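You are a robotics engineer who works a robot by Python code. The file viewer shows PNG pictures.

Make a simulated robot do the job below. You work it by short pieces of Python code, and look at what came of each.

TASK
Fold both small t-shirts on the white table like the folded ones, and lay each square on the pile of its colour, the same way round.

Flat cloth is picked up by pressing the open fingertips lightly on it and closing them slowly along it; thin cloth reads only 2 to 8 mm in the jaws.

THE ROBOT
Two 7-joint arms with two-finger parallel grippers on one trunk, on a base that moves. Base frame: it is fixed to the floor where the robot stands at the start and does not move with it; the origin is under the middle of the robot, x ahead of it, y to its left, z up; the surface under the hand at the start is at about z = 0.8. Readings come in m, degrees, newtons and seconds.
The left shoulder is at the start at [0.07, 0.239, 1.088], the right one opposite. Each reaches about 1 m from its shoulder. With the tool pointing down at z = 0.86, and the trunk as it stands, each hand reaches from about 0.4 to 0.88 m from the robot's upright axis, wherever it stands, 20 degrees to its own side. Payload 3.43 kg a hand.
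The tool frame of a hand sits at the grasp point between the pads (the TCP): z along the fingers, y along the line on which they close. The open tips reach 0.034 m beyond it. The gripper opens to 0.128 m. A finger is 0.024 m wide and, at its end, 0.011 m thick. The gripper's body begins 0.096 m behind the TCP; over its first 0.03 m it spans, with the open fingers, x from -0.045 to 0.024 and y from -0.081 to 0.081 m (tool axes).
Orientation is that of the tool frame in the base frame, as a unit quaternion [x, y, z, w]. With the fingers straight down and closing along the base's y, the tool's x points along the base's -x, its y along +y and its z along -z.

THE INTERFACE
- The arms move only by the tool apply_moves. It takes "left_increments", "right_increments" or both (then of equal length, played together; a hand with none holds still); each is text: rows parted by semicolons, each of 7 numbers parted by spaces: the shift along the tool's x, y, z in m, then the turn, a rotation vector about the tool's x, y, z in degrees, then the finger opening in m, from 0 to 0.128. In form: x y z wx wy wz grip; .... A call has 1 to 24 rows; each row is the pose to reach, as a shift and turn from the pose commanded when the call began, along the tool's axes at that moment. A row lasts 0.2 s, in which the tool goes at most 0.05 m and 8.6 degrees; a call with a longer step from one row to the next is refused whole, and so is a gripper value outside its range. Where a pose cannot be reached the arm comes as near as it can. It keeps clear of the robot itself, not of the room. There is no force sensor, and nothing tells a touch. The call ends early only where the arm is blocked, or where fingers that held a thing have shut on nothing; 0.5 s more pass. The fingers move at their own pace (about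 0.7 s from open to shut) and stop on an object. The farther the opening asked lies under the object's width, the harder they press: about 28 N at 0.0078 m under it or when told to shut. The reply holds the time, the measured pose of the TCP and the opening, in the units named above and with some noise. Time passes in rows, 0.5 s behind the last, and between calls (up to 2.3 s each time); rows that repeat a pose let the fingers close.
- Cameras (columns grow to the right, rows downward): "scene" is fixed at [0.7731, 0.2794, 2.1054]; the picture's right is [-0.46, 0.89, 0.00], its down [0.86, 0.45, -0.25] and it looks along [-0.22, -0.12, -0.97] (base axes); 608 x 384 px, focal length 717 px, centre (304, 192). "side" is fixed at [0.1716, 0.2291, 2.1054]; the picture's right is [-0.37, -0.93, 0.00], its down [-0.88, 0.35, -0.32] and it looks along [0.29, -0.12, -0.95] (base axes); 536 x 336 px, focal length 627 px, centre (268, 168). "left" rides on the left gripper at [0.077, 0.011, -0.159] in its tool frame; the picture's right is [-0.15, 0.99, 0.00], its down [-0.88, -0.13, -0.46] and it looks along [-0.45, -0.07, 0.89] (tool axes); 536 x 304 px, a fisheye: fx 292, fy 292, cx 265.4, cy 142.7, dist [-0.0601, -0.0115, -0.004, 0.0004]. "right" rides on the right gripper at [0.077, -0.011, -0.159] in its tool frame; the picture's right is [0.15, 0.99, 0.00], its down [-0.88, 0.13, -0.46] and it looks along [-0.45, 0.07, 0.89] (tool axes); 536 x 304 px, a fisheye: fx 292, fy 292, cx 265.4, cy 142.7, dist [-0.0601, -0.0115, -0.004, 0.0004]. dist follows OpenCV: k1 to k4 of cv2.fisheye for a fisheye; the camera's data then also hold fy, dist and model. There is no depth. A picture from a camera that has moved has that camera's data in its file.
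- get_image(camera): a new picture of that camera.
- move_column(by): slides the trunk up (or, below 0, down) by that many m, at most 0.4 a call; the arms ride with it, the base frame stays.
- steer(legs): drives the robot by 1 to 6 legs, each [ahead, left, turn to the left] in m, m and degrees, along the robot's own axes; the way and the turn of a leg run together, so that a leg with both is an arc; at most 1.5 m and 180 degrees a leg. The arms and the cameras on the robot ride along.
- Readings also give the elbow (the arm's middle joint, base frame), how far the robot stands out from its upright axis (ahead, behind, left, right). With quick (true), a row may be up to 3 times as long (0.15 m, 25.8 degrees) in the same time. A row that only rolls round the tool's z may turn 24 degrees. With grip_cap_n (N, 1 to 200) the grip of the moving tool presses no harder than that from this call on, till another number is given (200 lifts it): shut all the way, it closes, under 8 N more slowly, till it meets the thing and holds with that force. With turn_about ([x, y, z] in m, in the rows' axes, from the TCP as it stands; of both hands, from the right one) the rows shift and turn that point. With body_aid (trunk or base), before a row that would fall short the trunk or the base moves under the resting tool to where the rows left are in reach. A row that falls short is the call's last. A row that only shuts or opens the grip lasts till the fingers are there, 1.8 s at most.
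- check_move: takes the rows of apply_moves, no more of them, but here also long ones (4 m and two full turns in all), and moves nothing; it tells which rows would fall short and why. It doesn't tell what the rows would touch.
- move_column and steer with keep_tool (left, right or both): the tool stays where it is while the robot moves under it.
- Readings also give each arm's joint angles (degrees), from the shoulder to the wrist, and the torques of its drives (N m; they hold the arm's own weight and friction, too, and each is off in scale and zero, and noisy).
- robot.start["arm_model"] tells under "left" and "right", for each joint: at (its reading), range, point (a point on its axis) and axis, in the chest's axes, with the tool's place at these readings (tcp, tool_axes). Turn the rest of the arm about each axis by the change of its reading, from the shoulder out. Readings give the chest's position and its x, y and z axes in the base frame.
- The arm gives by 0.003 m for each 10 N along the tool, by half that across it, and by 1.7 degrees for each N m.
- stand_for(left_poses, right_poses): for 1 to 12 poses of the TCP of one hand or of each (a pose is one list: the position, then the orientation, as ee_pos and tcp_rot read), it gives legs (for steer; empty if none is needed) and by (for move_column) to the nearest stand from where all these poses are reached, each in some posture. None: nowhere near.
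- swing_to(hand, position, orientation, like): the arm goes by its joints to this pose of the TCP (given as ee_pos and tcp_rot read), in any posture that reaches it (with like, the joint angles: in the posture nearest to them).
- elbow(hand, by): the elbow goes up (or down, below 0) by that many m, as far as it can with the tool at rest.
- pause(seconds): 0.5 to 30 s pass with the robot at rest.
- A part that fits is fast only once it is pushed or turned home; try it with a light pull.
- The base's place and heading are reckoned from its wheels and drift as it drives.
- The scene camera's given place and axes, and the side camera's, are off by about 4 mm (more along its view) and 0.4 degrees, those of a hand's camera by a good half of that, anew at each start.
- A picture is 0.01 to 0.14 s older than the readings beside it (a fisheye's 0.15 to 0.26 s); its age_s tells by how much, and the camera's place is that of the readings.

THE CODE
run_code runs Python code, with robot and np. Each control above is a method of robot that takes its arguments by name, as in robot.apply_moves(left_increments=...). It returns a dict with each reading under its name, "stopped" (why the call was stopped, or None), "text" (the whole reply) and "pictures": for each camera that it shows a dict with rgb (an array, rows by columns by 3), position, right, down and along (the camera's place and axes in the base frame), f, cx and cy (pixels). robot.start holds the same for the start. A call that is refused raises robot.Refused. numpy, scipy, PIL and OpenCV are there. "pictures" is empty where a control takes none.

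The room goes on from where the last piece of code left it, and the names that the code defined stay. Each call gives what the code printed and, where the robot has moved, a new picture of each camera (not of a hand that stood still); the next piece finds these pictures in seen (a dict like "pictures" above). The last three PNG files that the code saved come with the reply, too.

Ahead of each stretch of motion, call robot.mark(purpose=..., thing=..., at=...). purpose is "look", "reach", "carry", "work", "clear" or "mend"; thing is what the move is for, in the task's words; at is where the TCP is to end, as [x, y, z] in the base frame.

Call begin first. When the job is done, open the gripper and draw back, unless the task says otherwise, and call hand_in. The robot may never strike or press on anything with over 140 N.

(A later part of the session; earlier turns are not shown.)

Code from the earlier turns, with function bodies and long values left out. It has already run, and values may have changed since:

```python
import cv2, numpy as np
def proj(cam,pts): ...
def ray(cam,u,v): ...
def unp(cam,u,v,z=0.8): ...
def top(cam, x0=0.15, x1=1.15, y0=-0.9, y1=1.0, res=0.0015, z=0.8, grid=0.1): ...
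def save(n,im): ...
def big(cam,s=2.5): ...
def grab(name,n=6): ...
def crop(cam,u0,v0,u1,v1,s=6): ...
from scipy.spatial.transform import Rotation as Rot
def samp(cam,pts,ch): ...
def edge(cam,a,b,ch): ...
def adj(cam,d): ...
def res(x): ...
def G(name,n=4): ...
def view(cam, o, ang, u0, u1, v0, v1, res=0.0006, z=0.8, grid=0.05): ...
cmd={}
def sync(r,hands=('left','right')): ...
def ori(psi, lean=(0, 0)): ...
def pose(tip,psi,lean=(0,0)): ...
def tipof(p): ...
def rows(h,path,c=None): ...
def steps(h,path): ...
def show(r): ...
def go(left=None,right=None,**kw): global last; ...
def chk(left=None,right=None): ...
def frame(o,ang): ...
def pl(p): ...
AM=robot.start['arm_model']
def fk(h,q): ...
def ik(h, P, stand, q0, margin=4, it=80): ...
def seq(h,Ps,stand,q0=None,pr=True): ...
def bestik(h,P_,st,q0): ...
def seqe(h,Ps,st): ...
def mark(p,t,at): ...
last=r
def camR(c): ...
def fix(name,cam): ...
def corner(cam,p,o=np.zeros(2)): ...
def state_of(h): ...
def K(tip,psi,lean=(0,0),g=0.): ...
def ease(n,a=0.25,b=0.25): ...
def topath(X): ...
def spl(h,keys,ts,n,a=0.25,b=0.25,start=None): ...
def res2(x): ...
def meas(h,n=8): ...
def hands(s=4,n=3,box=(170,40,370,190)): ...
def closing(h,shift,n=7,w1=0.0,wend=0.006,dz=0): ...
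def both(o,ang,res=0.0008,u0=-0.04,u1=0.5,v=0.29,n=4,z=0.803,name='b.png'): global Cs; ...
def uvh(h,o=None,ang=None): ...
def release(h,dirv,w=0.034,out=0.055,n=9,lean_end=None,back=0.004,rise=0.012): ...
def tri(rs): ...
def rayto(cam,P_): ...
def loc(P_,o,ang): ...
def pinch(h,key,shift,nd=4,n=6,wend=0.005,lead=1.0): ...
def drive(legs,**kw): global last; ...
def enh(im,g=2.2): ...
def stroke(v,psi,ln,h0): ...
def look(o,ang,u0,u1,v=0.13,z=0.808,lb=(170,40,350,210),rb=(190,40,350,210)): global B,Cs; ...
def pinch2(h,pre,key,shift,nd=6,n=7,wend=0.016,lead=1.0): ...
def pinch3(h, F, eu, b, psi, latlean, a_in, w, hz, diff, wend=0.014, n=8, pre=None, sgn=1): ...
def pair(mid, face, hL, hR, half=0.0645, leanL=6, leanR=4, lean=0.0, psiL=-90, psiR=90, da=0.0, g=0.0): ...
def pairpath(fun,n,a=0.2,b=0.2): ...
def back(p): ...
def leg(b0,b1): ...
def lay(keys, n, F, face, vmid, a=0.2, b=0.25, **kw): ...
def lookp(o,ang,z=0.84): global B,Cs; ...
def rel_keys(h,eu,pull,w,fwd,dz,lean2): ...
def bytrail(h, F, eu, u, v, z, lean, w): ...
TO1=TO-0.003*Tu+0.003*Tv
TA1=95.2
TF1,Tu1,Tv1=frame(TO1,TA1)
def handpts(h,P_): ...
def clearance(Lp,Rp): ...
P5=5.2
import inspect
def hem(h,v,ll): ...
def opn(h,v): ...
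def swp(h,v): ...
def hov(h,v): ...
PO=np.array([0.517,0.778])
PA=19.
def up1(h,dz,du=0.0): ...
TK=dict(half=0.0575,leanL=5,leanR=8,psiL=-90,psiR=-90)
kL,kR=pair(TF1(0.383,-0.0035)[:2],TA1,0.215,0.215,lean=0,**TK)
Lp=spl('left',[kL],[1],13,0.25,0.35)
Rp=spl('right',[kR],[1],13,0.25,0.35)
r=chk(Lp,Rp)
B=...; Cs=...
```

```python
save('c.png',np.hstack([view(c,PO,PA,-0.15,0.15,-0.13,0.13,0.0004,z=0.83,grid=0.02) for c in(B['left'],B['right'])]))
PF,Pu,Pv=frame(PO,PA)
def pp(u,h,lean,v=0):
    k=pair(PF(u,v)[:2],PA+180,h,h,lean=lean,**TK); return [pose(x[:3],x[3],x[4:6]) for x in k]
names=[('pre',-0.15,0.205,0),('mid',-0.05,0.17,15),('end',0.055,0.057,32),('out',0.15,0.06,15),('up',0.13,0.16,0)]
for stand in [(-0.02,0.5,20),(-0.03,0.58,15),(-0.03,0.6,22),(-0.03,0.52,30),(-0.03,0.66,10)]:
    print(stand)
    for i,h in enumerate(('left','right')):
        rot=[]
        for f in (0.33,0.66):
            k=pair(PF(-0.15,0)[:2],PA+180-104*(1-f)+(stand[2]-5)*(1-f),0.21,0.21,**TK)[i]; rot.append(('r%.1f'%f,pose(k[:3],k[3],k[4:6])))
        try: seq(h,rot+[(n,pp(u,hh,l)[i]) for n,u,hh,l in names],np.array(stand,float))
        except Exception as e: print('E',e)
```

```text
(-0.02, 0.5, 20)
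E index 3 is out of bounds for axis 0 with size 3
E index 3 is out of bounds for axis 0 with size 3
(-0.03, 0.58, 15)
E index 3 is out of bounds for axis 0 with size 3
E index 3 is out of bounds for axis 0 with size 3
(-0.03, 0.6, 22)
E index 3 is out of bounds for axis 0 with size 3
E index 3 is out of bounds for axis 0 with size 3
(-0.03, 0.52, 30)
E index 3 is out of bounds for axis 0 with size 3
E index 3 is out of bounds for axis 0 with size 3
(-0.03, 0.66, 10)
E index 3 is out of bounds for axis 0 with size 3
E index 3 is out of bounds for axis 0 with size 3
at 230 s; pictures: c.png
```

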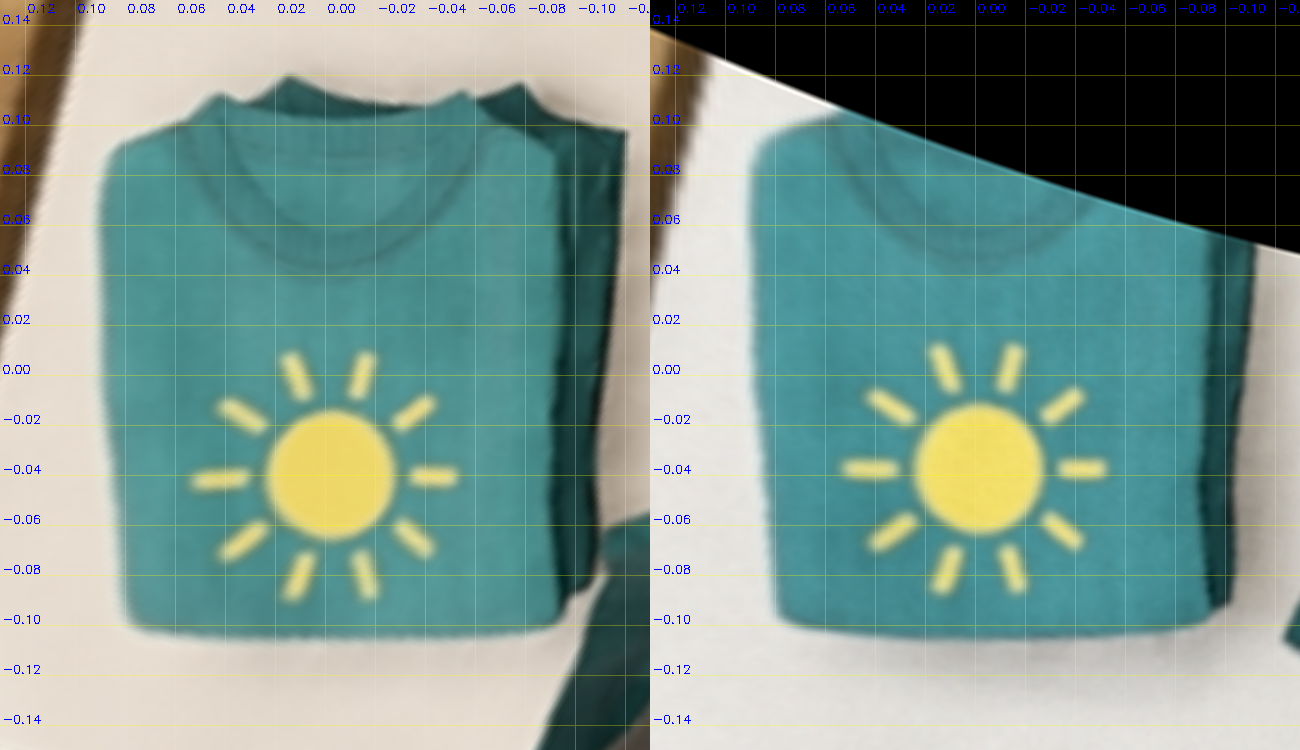

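```python
for stand in [(-0.02,0.5,20),(-0.03,0.58,15),(-0.04,0.6,22),(-0.03,0.52,30),(-0.04,0.66,10)]:
    print(stand)
    for i,h in enumerate(('left','right')):
        rot=[]
        for f in (0.33,0.66):
            k=pair(PF(-0.15,0)[:2],PA+180-104*(1-f)+(stand[2]-5)*(1-f),0.21,0.21,**TK)[i]; rot.append(('r%.1f'%f,pose(k[:3],k[3],k[4:6])))
        seq(h,rot+[(n,pp(u,hh,l)[i]) for n,u,hh,l in names],np.array(stand+(1.262,),float))
print(AM['left']['range'],AM['right']['range'])
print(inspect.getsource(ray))
print(loc(tri([ray(Cs['scene'],(473,288)),ray(Cs['side'],(95,266))]),TO1,TA1))
```

```text
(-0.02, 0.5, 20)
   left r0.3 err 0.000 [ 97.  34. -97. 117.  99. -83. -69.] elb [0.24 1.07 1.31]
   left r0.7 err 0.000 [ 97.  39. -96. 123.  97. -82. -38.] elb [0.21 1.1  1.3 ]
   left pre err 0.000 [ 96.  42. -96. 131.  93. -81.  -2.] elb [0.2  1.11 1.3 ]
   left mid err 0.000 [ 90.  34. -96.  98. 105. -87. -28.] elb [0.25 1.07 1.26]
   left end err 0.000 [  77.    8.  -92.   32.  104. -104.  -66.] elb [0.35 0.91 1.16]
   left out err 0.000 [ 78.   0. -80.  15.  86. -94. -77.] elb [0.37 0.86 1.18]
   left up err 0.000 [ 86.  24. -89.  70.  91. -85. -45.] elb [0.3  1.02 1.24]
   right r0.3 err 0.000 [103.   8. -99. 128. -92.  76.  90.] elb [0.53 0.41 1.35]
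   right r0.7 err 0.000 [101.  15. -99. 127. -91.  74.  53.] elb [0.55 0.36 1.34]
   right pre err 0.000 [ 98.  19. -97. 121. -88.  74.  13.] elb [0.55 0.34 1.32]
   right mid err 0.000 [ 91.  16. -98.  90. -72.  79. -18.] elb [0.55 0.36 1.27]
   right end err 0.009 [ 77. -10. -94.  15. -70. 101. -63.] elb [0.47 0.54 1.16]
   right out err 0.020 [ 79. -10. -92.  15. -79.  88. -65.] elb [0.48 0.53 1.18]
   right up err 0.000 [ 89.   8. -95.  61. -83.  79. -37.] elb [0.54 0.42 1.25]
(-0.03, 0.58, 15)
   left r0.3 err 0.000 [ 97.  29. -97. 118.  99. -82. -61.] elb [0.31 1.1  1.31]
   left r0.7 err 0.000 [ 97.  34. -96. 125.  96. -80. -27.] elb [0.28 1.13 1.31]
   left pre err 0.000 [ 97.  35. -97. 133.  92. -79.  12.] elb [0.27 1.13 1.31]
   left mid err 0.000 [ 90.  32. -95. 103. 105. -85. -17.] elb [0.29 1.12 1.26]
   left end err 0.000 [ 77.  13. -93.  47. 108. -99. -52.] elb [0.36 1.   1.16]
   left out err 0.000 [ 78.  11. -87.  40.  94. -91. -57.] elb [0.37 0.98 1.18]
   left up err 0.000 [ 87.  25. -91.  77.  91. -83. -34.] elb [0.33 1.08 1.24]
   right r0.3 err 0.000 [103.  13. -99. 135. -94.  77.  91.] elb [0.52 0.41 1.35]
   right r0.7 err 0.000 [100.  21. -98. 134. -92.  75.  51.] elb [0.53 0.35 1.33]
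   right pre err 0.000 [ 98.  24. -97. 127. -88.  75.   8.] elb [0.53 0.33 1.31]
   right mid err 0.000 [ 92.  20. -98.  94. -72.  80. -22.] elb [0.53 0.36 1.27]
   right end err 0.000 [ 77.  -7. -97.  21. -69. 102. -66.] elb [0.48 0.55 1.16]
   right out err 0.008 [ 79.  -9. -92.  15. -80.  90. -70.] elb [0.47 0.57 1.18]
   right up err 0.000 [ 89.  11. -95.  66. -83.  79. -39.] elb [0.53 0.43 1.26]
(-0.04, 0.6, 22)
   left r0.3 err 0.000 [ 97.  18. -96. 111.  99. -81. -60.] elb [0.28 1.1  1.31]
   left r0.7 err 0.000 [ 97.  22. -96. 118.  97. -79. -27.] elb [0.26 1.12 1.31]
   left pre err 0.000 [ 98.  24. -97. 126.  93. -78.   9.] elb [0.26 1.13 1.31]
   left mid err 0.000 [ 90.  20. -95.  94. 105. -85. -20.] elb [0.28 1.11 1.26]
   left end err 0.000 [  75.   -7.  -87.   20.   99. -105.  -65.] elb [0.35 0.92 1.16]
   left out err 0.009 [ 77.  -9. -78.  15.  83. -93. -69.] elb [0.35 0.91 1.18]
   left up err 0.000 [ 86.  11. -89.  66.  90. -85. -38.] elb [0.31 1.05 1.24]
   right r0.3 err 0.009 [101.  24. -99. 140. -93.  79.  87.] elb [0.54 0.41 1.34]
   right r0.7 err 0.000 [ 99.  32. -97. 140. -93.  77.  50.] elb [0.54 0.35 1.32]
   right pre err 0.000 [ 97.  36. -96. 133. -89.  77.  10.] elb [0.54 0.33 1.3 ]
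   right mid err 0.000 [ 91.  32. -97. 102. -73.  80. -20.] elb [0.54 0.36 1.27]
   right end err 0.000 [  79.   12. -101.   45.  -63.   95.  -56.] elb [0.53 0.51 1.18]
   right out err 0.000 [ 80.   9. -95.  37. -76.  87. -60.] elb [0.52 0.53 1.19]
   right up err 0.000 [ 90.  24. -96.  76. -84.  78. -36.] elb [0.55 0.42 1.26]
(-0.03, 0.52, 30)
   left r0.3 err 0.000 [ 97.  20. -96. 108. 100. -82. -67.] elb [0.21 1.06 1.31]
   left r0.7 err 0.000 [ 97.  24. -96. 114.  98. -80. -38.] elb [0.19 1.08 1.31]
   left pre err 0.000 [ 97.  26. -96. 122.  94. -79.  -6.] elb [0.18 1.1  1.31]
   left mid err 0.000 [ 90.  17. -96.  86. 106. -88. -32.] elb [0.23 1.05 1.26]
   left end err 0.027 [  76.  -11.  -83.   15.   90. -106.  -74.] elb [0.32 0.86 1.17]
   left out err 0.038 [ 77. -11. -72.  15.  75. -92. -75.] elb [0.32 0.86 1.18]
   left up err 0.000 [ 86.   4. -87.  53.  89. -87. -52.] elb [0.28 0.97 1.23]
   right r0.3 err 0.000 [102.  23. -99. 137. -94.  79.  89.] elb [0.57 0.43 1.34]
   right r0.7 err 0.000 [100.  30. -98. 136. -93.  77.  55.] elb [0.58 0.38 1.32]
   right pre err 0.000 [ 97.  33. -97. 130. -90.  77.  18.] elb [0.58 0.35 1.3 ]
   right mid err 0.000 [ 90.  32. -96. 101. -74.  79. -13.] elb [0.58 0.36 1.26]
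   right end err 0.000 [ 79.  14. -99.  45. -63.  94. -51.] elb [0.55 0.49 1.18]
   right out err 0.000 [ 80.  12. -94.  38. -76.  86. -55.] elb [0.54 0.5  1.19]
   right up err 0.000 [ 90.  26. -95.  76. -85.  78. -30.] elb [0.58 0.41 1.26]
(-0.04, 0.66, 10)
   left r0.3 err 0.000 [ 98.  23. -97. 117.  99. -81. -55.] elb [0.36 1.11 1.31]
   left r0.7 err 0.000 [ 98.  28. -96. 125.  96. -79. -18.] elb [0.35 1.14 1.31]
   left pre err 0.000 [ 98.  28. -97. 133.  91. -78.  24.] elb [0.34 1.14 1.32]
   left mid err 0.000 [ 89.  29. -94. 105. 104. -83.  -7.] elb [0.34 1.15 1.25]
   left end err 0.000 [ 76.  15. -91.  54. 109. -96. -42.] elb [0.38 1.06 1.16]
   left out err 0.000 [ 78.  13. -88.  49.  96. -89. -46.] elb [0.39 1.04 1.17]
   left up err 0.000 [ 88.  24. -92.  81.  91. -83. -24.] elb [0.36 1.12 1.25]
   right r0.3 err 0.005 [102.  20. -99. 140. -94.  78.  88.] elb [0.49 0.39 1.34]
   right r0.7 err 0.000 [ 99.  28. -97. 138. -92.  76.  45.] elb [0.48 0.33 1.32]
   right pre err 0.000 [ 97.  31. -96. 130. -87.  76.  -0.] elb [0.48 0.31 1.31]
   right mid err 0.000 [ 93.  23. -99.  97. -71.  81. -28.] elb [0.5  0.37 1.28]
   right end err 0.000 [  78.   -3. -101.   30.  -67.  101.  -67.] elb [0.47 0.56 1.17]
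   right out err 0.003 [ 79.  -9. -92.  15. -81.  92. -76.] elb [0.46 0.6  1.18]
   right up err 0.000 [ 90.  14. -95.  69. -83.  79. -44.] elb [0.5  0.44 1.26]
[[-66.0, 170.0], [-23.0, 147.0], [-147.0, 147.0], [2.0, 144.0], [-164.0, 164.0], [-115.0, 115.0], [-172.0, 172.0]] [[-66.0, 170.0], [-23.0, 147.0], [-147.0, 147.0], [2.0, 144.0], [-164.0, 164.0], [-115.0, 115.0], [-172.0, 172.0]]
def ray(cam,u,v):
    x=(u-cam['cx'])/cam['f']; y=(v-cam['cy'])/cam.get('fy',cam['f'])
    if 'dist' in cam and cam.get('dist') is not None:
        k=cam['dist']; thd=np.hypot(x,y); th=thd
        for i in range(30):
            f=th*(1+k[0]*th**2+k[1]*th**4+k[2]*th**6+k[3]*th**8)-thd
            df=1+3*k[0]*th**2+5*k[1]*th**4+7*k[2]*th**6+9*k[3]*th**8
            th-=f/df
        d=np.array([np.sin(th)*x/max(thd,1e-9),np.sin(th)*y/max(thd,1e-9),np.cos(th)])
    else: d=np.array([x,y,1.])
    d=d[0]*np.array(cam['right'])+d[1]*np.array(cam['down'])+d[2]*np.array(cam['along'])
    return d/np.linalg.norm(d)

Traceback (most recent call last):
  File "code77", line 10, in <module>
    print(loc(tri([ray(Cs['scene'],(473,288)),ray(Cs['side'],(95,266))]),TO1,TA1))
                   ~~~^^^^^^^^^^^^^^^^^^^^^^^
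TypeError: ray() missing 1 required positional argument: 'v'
at 230 s; pictures: none, as the robot has not moved
```

```python
def R_(c,u,v): return (np.array(c['position']),ray(c,u,v))
print('near corner',loc(tri([R_(Cs['scene'],473,288),R_(Cs['side'],94,266)]),TO1,TA1))
PO=PF(0.003,-0.003)[:2]; PA=19.2; PF,Pu,Pv=frame(PO,PA)
ST=np.array([-0.018,0.60,17.0]); b0=np.array(last['robot x, y, heading'])
for i,h in enumerate(('left','right')): seq(h,[(n,pp(u,hh,l)[i]) for n,u,hh,l in names],np.r_[ST,1.262])
Rz=lambda a:Rot.from_euler('z',a,degrees=True).as_matrix()[:2,:2]
m1=b0[:2]+Rz(b0[2]-ST[2])@(PF(-0.14,0)[:2]-ST[:2]); f1=PA+180+b0[2]-ST[2]; m0=TF1(0.383,-0.0035)[:2]
print(m0,m1,f1)
Lp,Rp=pairpath(lambda s:pair(m0+(m1-m0)*s,TA1+(f1-TA1)*s,0.215,0.215,**TK),20,0.25,0.3)
print(steps('left',Lp),steps('right',Rp),clearance(Lp,Rp)); r=chk(Lp,Rp)
if 'every row' in r['text']:
    mark('carry','folded teal t-shirt to the teal pile',Lp[-1][0][0]); go(Lp,Rp)
    B={k:G(k,6) for k in('left','right')}; Cs={k:G(k,4) for k in('scene','side')}
    save('a.png',np.hstack([cv2.resize(B[k]['rgb'],None,fx=1.8,fy=1.8,interpolation=cv2.INTER_CUBIC) for k in B]))
```

```text
near corner [0.3429 0.0794 0.0618]
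   left pre err 0.000 [ 98.  30. -97. 133.  92. -78.  15.] elb [0.3  1.13 1.31]
   left mid err 0.000 [ 90.  28. -95. 103. 105. -84. -14.] elb [0.31 1.13 1.26]
   left end err 0.000 [ 76.  10. -93.  48. 108. -99. -50.] elb [0.37 1.01 1.16]
   left out err 0.000 [ 78.   8. -88.  42.  95. -91. -54.] elb [0.38 0.99 1.17]
   left up err 0.000 [ 88.  21. -91.  78.  91. -83. -31.] elb [0.34 1.09 1.25]
   right pre err 0.000 [ 96.  29. -95. 132. -89.  77.  10.] elb [0.54 0.33 1.3 ]
   right mid err 0.000 [ 92.  25. -98. 101. -73.  80. -20.] elb [0.55 0.36 1.27]
   right end err 0.000 [  79.    5. -101.   42.  -64.   96.  -57.] elb [0.52 0.51 1.18]
   right out err 0.000 [ 80.   2. -95.  34. -77.  88. -62.] elb [0.52 0.53 1.18]
   right up err 0.000 [ 90.  18. -96.  74. -84.  78. -36.] elb [0.55 0.42 1.26]
[0.57309184 0.51625313] [0.43576444 0.42431884] 187.2
(np.float64(0.015020280225900857), np.float64(5.7489893648989465)) (np.float64(0.013008897705955038), np.float64(5.748989364898945)) [0.016 0.016 0.016 0.016 0.016 0.016 0.016 0.016 0.016 0.016 0.016 0.016
 0.016 0.016 0.016 0.016 0.016 0.016 0.016 0.016]
every row is in reach
left tip [0.4283 0.4802 1.0153] err mm [-0.3 -1.1  0.3] rot [-0.  -0.  -0.1] w 0.0053 q [100.1, 29.2, -97.1, 132.8, 93.5, -77.7, 15.1] tau [19.97, -0.18, 7.77, -1.45, -0.01, 0.13, 0.01]
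right tip [0.4429 0.3661 1.0155] err mm [ 0.1 -1.3  0.5] rot [ 0.1  0.3 -0. ] w 0.0053 q [88.1, 29.8, -83.6, 131.6, -88.9, 87.1, 9.7] tau [15.63, -0.23, 10.95, 0.33, -0.12, -0.18, 0.0]
t 237.1 stopped None base [0.011, 0.3816, 5.0] chest z 1.2624
at 237 s; pictures: scene, right, left, side, a.png
```

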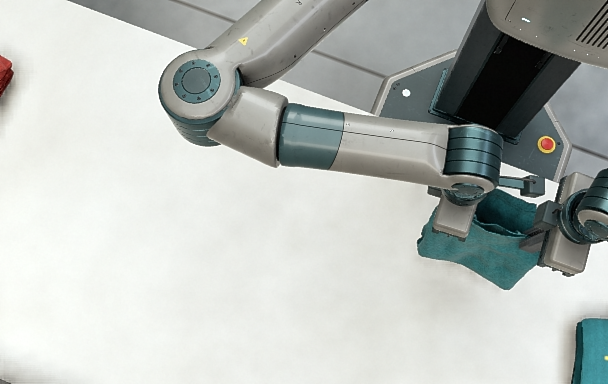

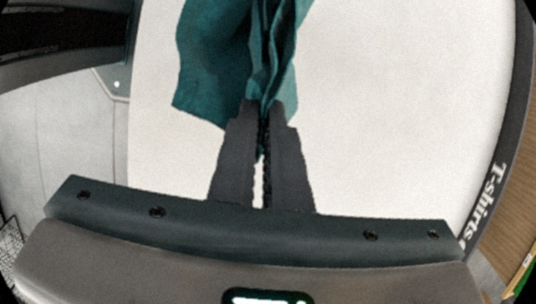

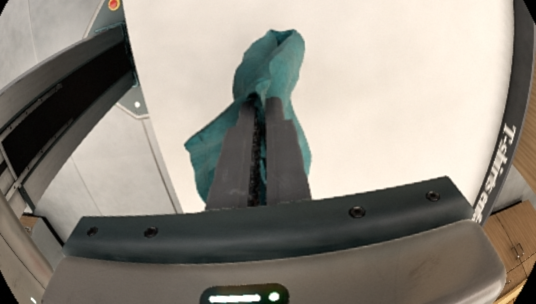

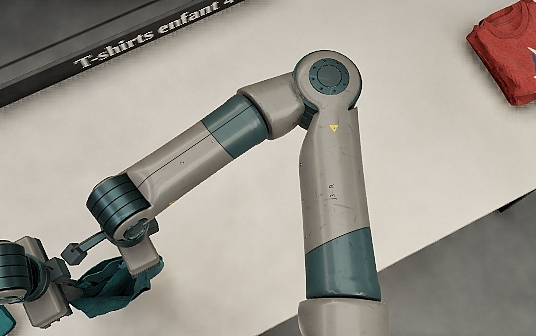

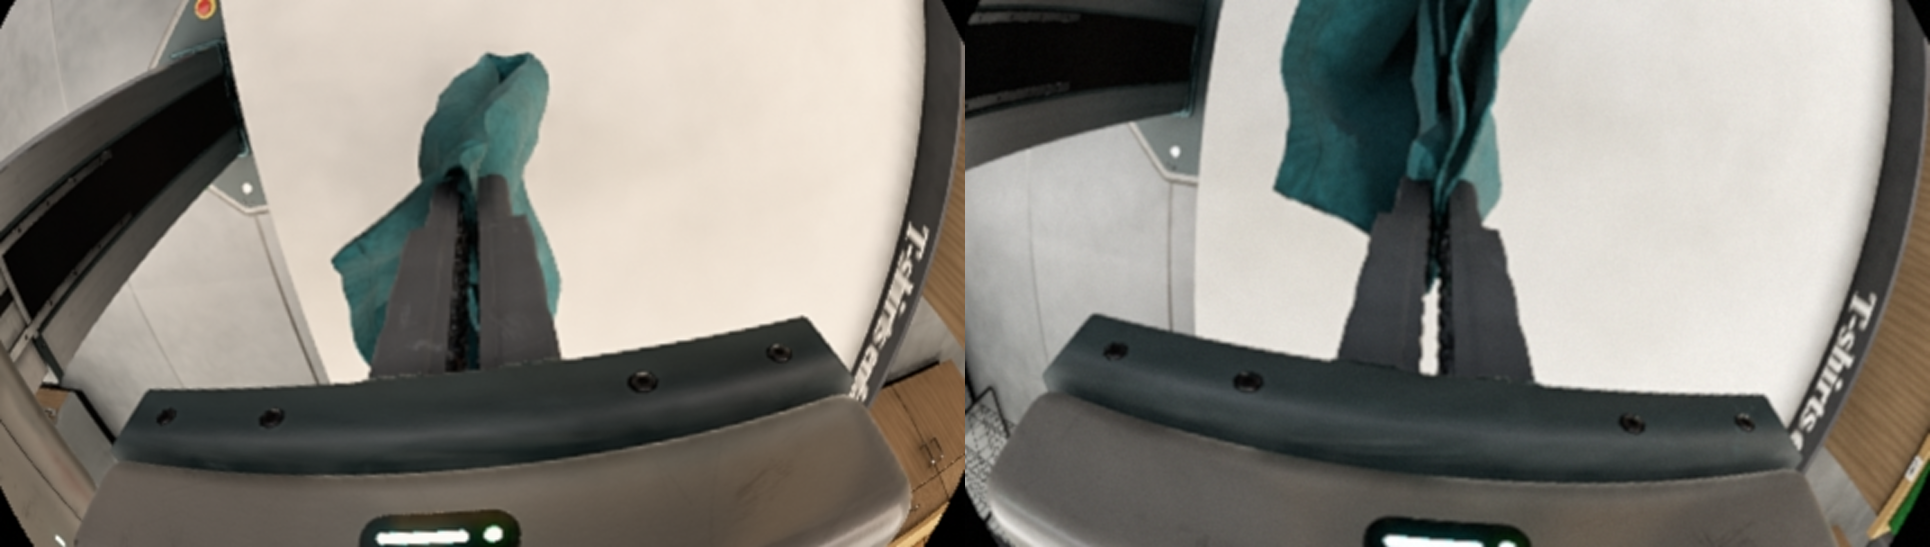

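```python
save('a.png',np.hstack([enh(crop(Cs['side'],416,130,536,250,6),1.2),enh(crop(B['left'],0,150,130,280,720/130),1.2)[:720]]))
for z in (0,0.03,0.4,0.76): print(z,unp(Cs['side'],498,212,z),unp(Cs['side'],522,199,z))
print(unp(Cs['side'],535,191,0.8),unp(Cs['side'],326,300,0.8))
sp=robot.start['pictures']; save('b.png',np.vstack([np.hstack([sp['left']['rgb'],sp['right']['rgb']]),np.hstack([sp['side']['rgb'],cv2.resize(sp['scene']['rgb'],(536,336))])]))
for nm,(a,b) in dict(cR=((419,248),(158,270)),cL=((506,289),(88,318))).items():
    print(nm,tri([R_(Cs['scene'],*a),R_(Cs['side'],*b)]))
save('c.png',np.hstack([crop(Cs['scene'],400,160,600,310,4),crop(Cs['side'],20,186,220,336,4)]))
```

```text
0 [ 0.3870556  -0.71126655  0.        ] [ 0.39799587 -0.81122823  0.        ]
0.03 [ 0.3839901  -0.69787625  0.03      ] [ 0.39477453 -0.79641405  0.03      ]
0.4 [ 0.34618219 -0.53272926  0.4       ] [ 0.35504465 -0.6137059   0.4       ]
0.76 [ 0.30939611 -0.37204569  0.76      ] [ 0.31638854 -0.43593581  0.76      ]
[ 0.31771636 -0.45117993  0.8       ] [0.2688417  0.06251919 0.8       ]
cR [0.45619689 0.36037924 0.78816178]
cL [0.43069029 0.54802402 0.70081797]
at 237 s; pictures: a.png, b.png, c.png
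```

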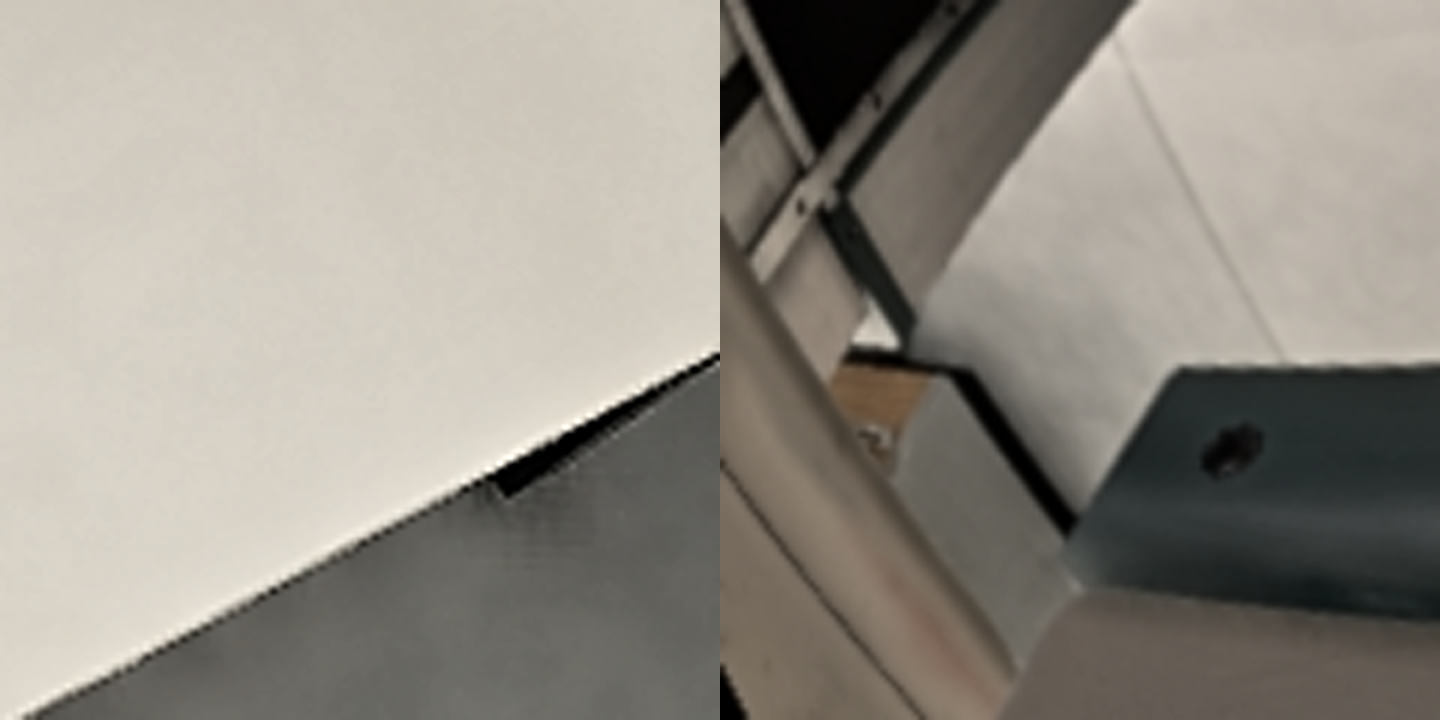

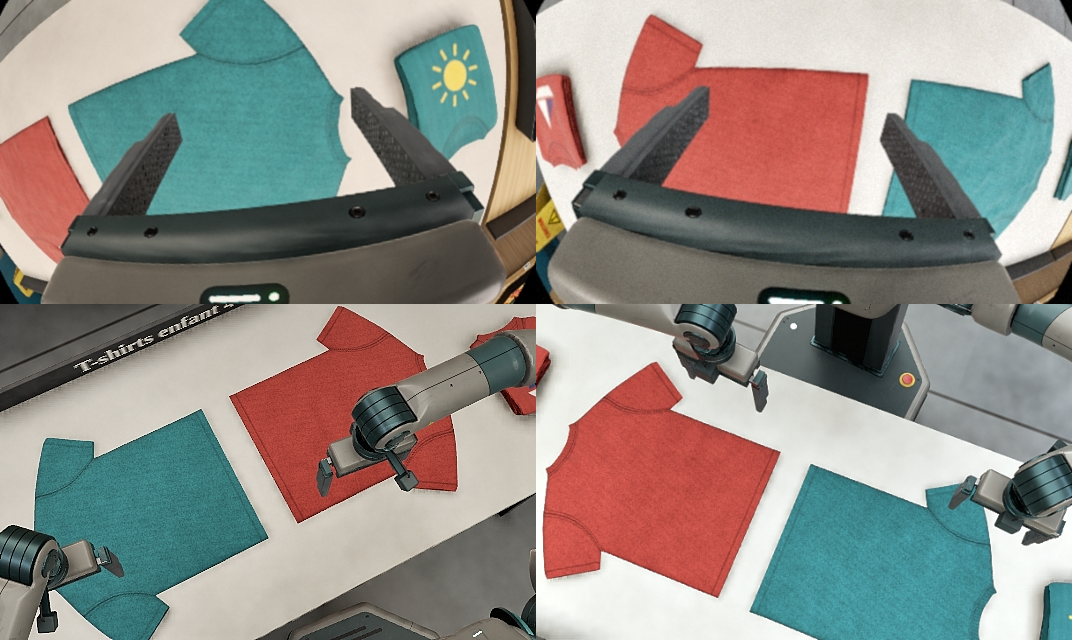

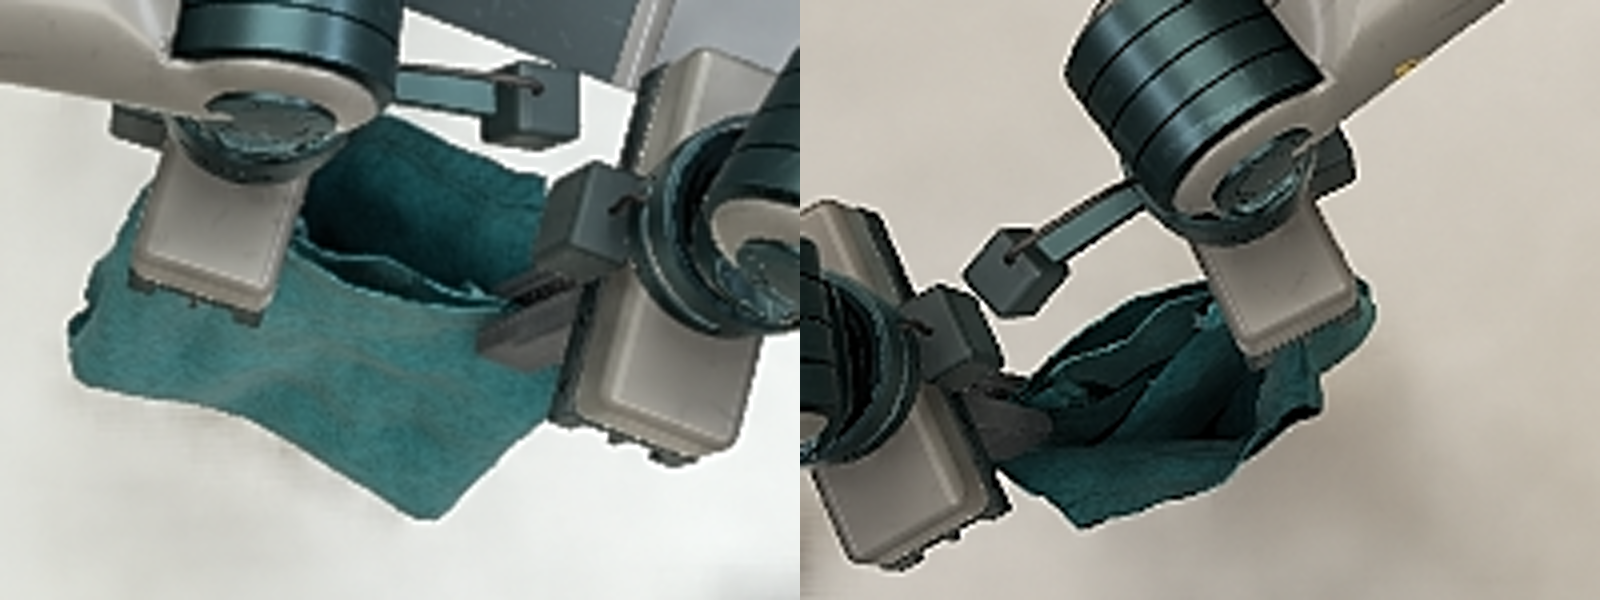

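```python
ST=np.array([-0.015,0.577,19.5]); b0=np.array(last['robot x, y, heading']); ok=True
for i,h in enumerate(('left','right')): ok&=seq(h,[(n,pp(u,hh,l)[i]) for n,u,hh,l in names],np.r_[ST,1.262]).max()<0.002
mid=(tipof(cmd['left'])+tipof(cmd['right']))/2
m2=ST[:2]+Rz(ST[2]-b0[2])@(mid[:2]-b0[:2]); print(loc(np.r_[m2,1.015],PO,PA),leg(b0,ST))
if ok:
    mark('carry','folded teal t-shirt to the teal pile',np.r_[m2,1.05]); drive([leg(b0,ST)])
    print(uvh('left',PO,PA),uvh('right',PO,PA))
    lookp(PO,PA,0.83)
    save('a.png',np.hstack([cv2.resize(B[k]['rgb'],None,fx=1.8,fy=1.8,interpolation=cv2.INTER_CUBIC) for k in B]))
```

```text
left pre err 0.000 [ 98.  30. -97. 132.  92. -78.  11.] elb [0.27 1.13 1.31]
   left mid err 0.000 [ 90.  27. -95. 101. 105. -84. -18.] elb [0.29 1.11 1.26]
   left end err 0.000 [  77.    7.  -93.   43.  107. -100.  -54.] elb [0.36 0.98 1.16]
   left out err 0.000 [ 78.   4. -87.  35.  93. -92. -60.] elb [0.37 0.96 1.17]
   left up err 0.000 [ 87.  20. -91.  75.  91. -83. -35.] elb [0.33 1.07 1.24]
   right pre err 0.000 [ 96.  29. -96. 131. -89.  77.  13.] elb [0.56 0.33 1.3 ]
   right mid err 0.000 [ 91.  26. -98. 101. -73.  80. -18.] elb [0.56 0.36 1.27]
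   right end err 0.000 [  79.    6. -101.   43.  -64.   95.  -55.] elb [0.53 0.5  1.17]
   right out err 0.000 [ 80.   3. -95.  35. -77.  87. -59.] elb [0.53 0.52 1.18]
   right up err 0.000 [ 90.  18. -96.  75. -84.  78. -34.] elb [0.56 0.41 1.26]
[-0.1447 -0.0041  0.215 ] [0.016051508371339944, 0.19646757767887502, 14.5]
left tip [0.3659 0.7749 1.0149] err mm [0. 0. 0.] rot [0. 0. 0.] w 0.0053 q [100.1, 29.3, -97.1, 132.7, 93.5, -77.7, 15.0] tau [20.27, -0.33, 7.85, -1.15, -0.11, 0.12, 0.01]
right tip [0.4081 0.6682 1.0154] err mm [0. 0. 0.] rot [0. 0. 0.] w 0.0053 q [88.1, 29.6, -83.7, 131.6, -89.1, 87.2, 10.0] tau [15.74, 0.1, 10.81, 0.08, 0.01, -0.09, -0.03]
t 239.2 stopped None base [-0.0087, 0.5722, 19.6] chest z 1.2624
[-0.14668872  0.0497503   0.21493558] [-0.14197905 -0.06486433  0.21542199]
at 239 s; pictures: scene, right, left, side, c.png, a.png
```

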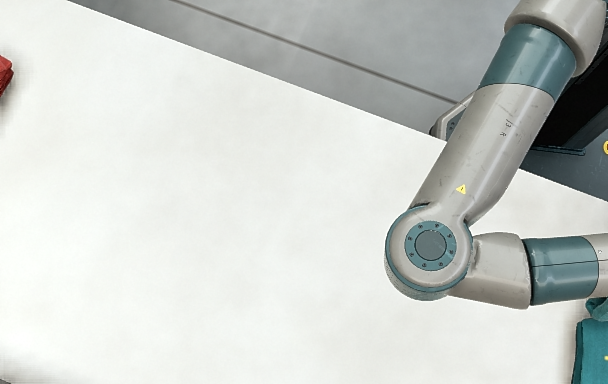

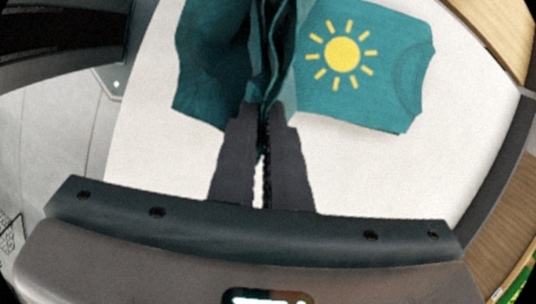

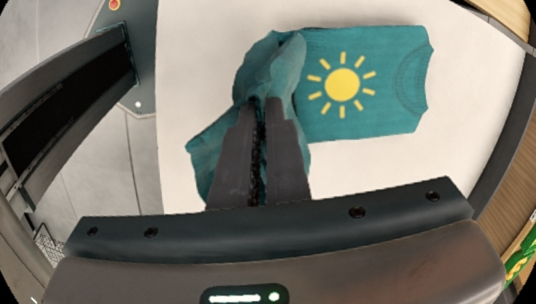

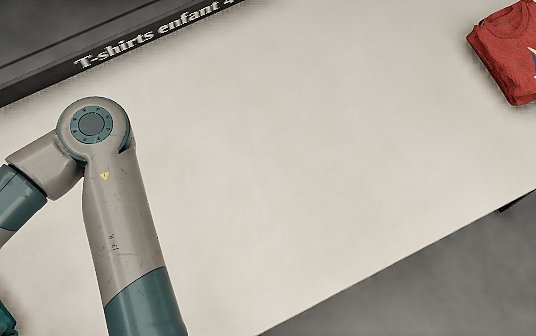

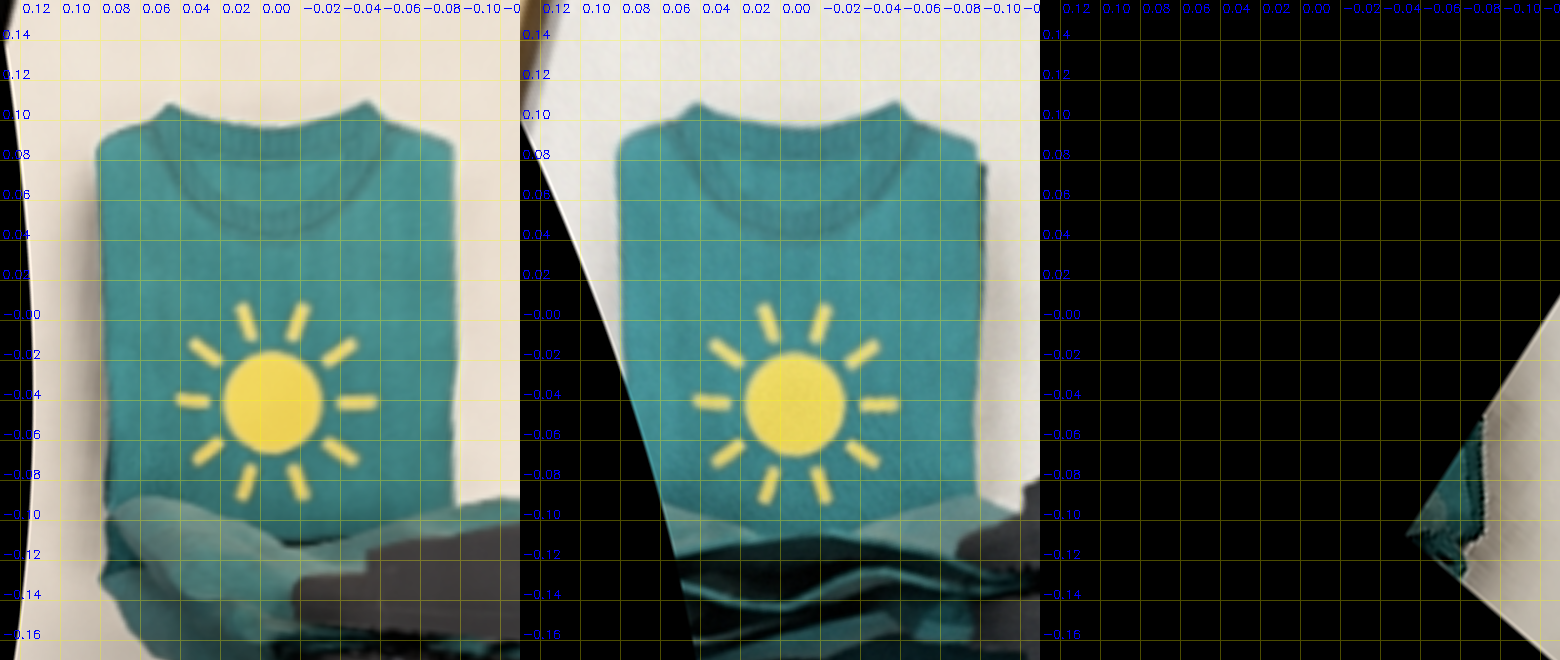

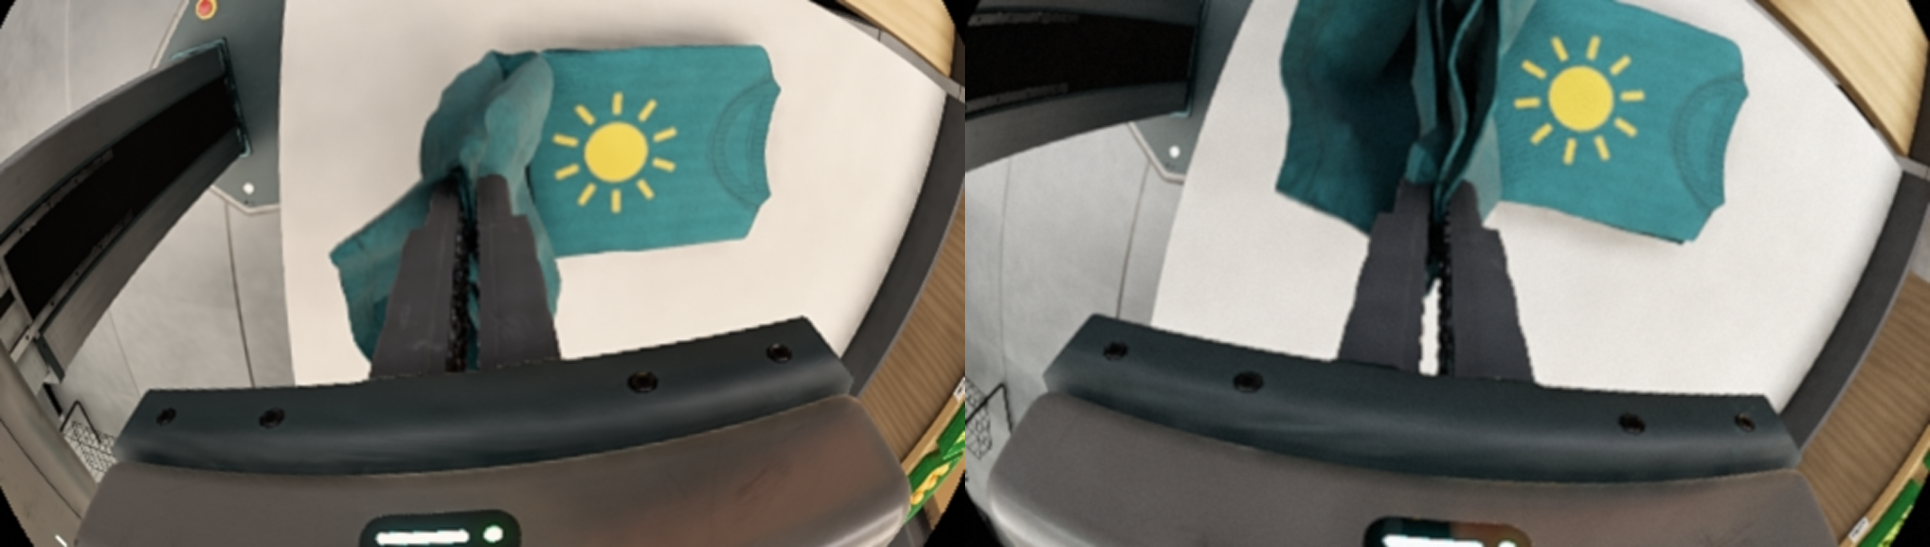

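```python
REF={k:dict(B[k]) for k in B}
PO=PF(0,-0.0068)[:2]; PF,Pu,Pv=frame(PO,PA)
def lay2(keys,ts,n,a=0.2,b=0.25,vm=0.0):
    ks=[pair(PF(k[0],vm)[:2],PA+180,k[1],k[1],lean=k[2],**TK) for k in keys]
    return spl('left',[k[0] for k in ks],ts,n,a,b),spl('right',[k[1] for k in ks],ts,n,a,b)
Lp,Rp=lay2([(-0.16,0.195,0),(-0.15,0.177,0),(-0.10,0.177,6),(-0.045,0.167,15)],[0.18,0.36,0.68,1],14)
print(steps('left',Lp),steps('right',Rp),clearance(Lp,Rp)); r=chk(Lp,Rp)
def lookq(z=0.84):
    global B,Cs
    B={k:G(k,6) for k in('left','right')}; Cs={k:G(k,4) for k in('scene','side')}
    save('a.png',np.hstack([crop(B['left'],100,0,440,220,2.7),crop(B['right'],100,0,440,220,2.7)]))
    save('b.png',np.hstack([crop(Cs['scene'],538,264,608,384,6),crop(Cs['side'],0,216,70,336,6)]))
    save('c.png',np.hstack([view(c,PO,PA,-0.17,0.16,-0.13,0.13,0.0004,z=z,grid=0.02) for c in(B['left'],B['right'])]))
if 'every row' in r['text']:
    mark('carry','folded teal t-shirt: lay it on the teal pile',Lp[-1][0][0]); go(Lp,Rp); lookq()
```

```text
(np.float64(0.016523614114046067), np.float64(2.324426642414076)) (np.float64(0.016521200087036666), np.float64(2.323277027103996)) [0.016 0.016 0.016 0.016 0.016 0.016 0.016 0.016 0.016 0.016 0.016 0.016
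 0.016 0.016]
every row is in reach
left tip [0.4623 0.8075 0.9672] err mm [ 0.5 -1.7  0.2] rot [-0.  -0.1  0. ] w 0.0053 q [91.9, 26.5, -98.1, 101.8, 105.7, -81.7, -17.2] tau [23.99, -0.35, 8.97, -0.02, 0.18, -0.1, 0.0]
right tip [0.5002 0.6987 0.9667] err mm [ 0.6 -2.2 -0.3] rot [ 0.4 -0.2 -0.1] w 0.0053 q [81.9, 27.1, -84.5, 102.2, -80.6, 89.0, -14.9] tau [17.74, -0.04, 12.47, 1.89, 0.28, -0.19, 0.03]
t 245.3 stopped None base [-0.0087, 0.572, 19.5] chest z 1.265
at 246 s; pictures: scene, right, left, side, a.png, b.png, c.png
```

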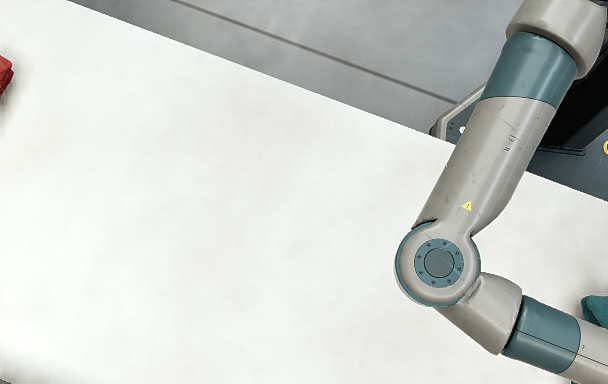

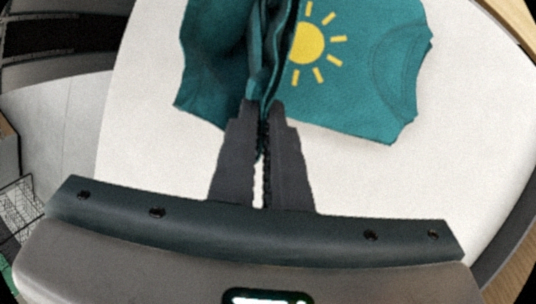

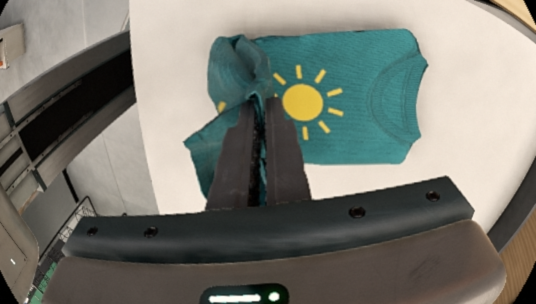

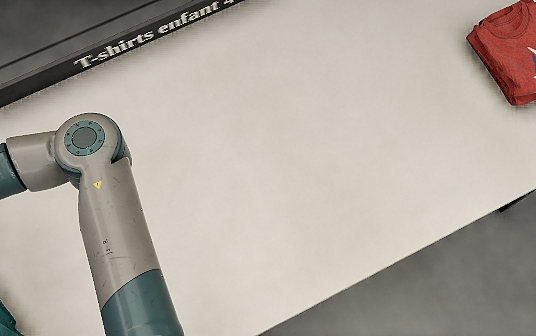

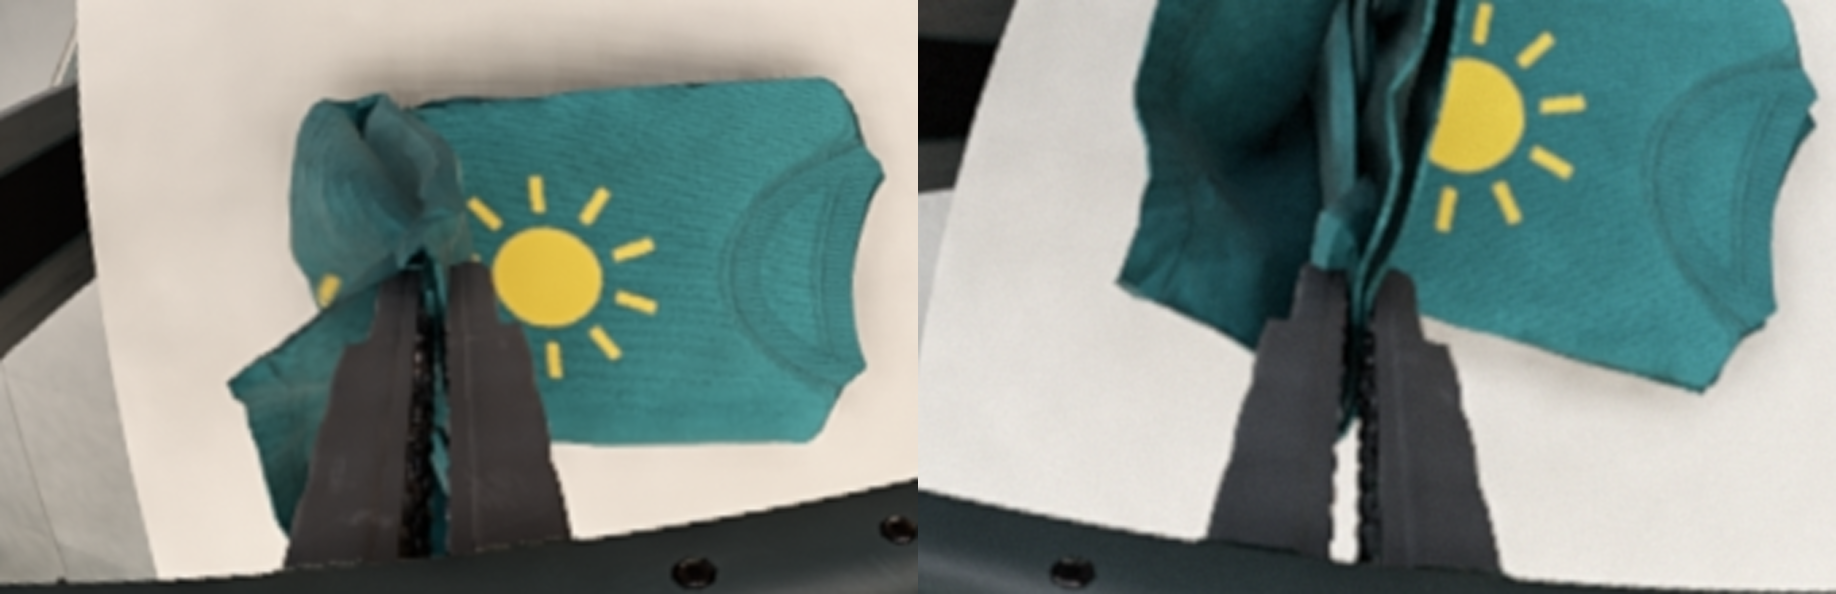

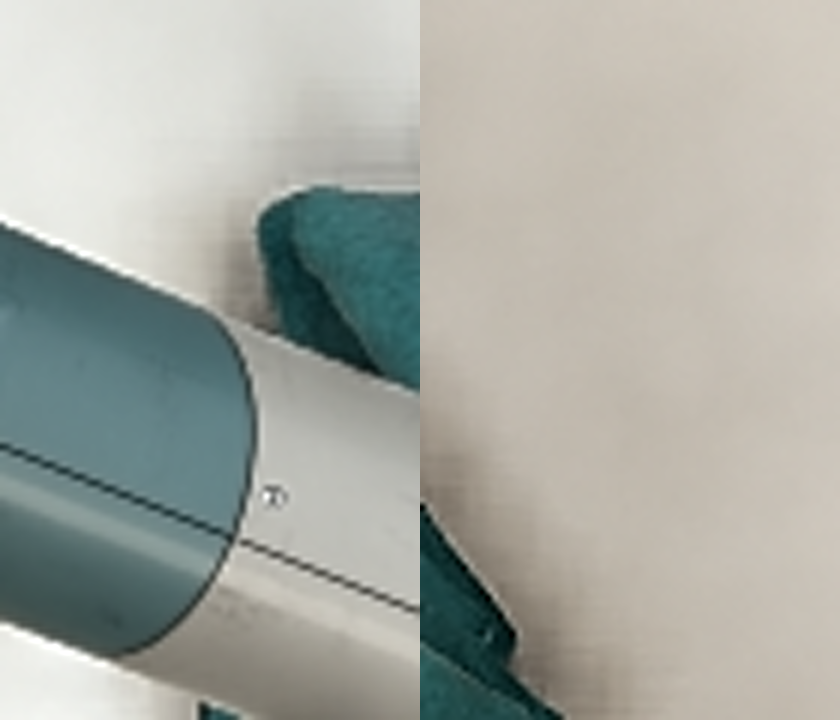

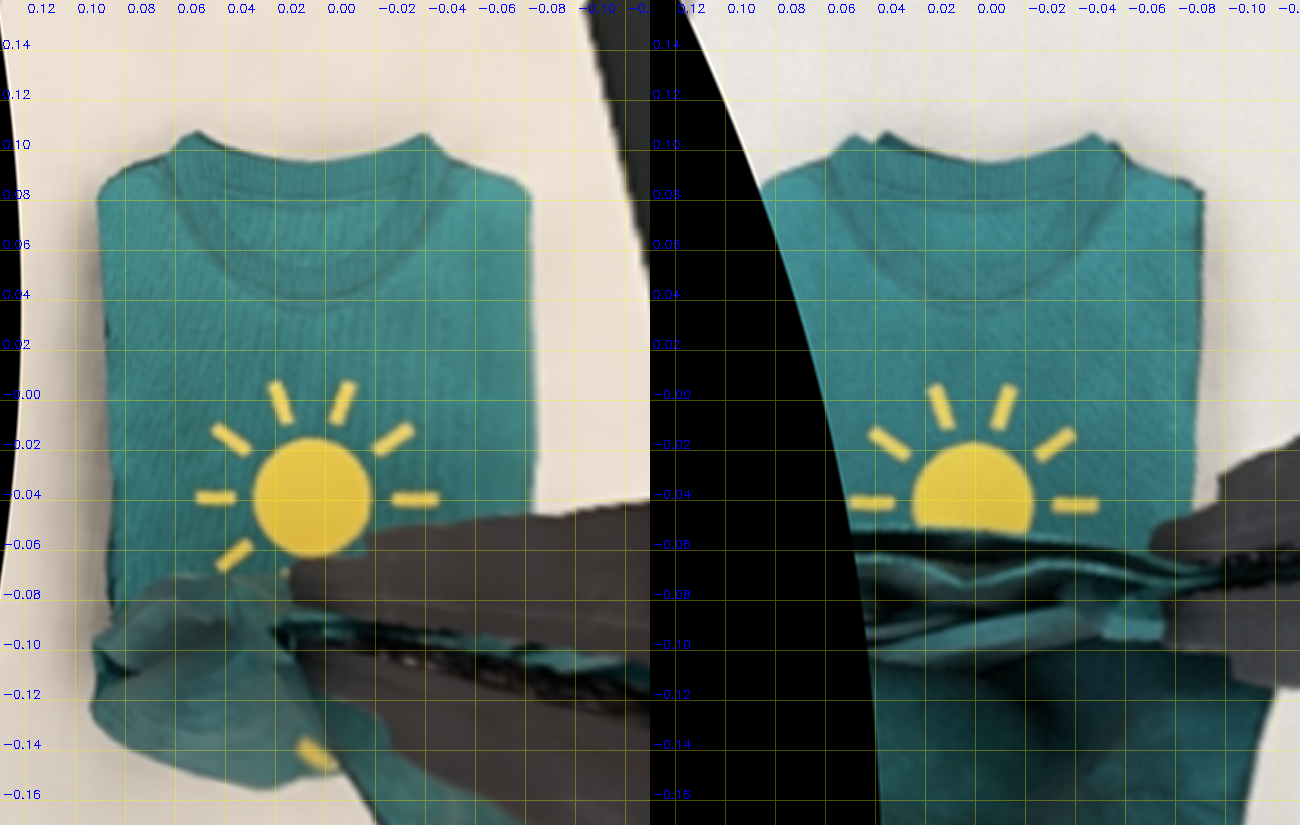

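```python
Lp,Rp=lay2([(0.003,0.138,22),(0.04,0.095,29)],[0.5,1],9,0.25,0.35)
print(steps('left',Lp),steps('right',Rp),clearance(Lp,Rp)); r=chk(Lp,Rp)
if 'every row' in r['text']:
    mark('carry','folded teal t-shirt: lay it on the teal pile',Lp[-1][0][0]); go(Lp,Rp); lookq(0.85)
```

```text
(np.float64(0.017174409044690038), np.float64(1.9886456355962854)) (np.float64(0.01717208865985414), np.float64(1.9876662155437754)) [0.016 0.016 0.015 0.015 0.015 0.015 0.015 0.015 0.015]
every row is in reach
left tip [0.5427 0.8355 0.8948] err mm [ 0.8 -1.9 -0.1] rot [ 0.3 -0.1 -0.2] w 0.0053 q [82.4, 13.9, -97.6, 62.0, 112.0, -94.2, -43.2] tau [27.75, -0.53, 7.26, 0.28, 0.49, -0.41, -0.01]
right tip [0.5808 0.7268 0.8952] err mm [ 0.9 -1.9  0.3] rot [ 0.1 -0.4 -0.2] w 0.0053 q [76.9, 14.7, -86.1, 62.9, -75.1, 97.5, -40.7] tau [20.98, -0.15, 10.82, 2.16, 0.57, 0.11, 0.0]
t 250.4 stopped None base [-0.0087, 0.572, 19.5] chest z 1.265
at 251 s; pictures: scene, right, left, side, a.png, b.png, c.png
```

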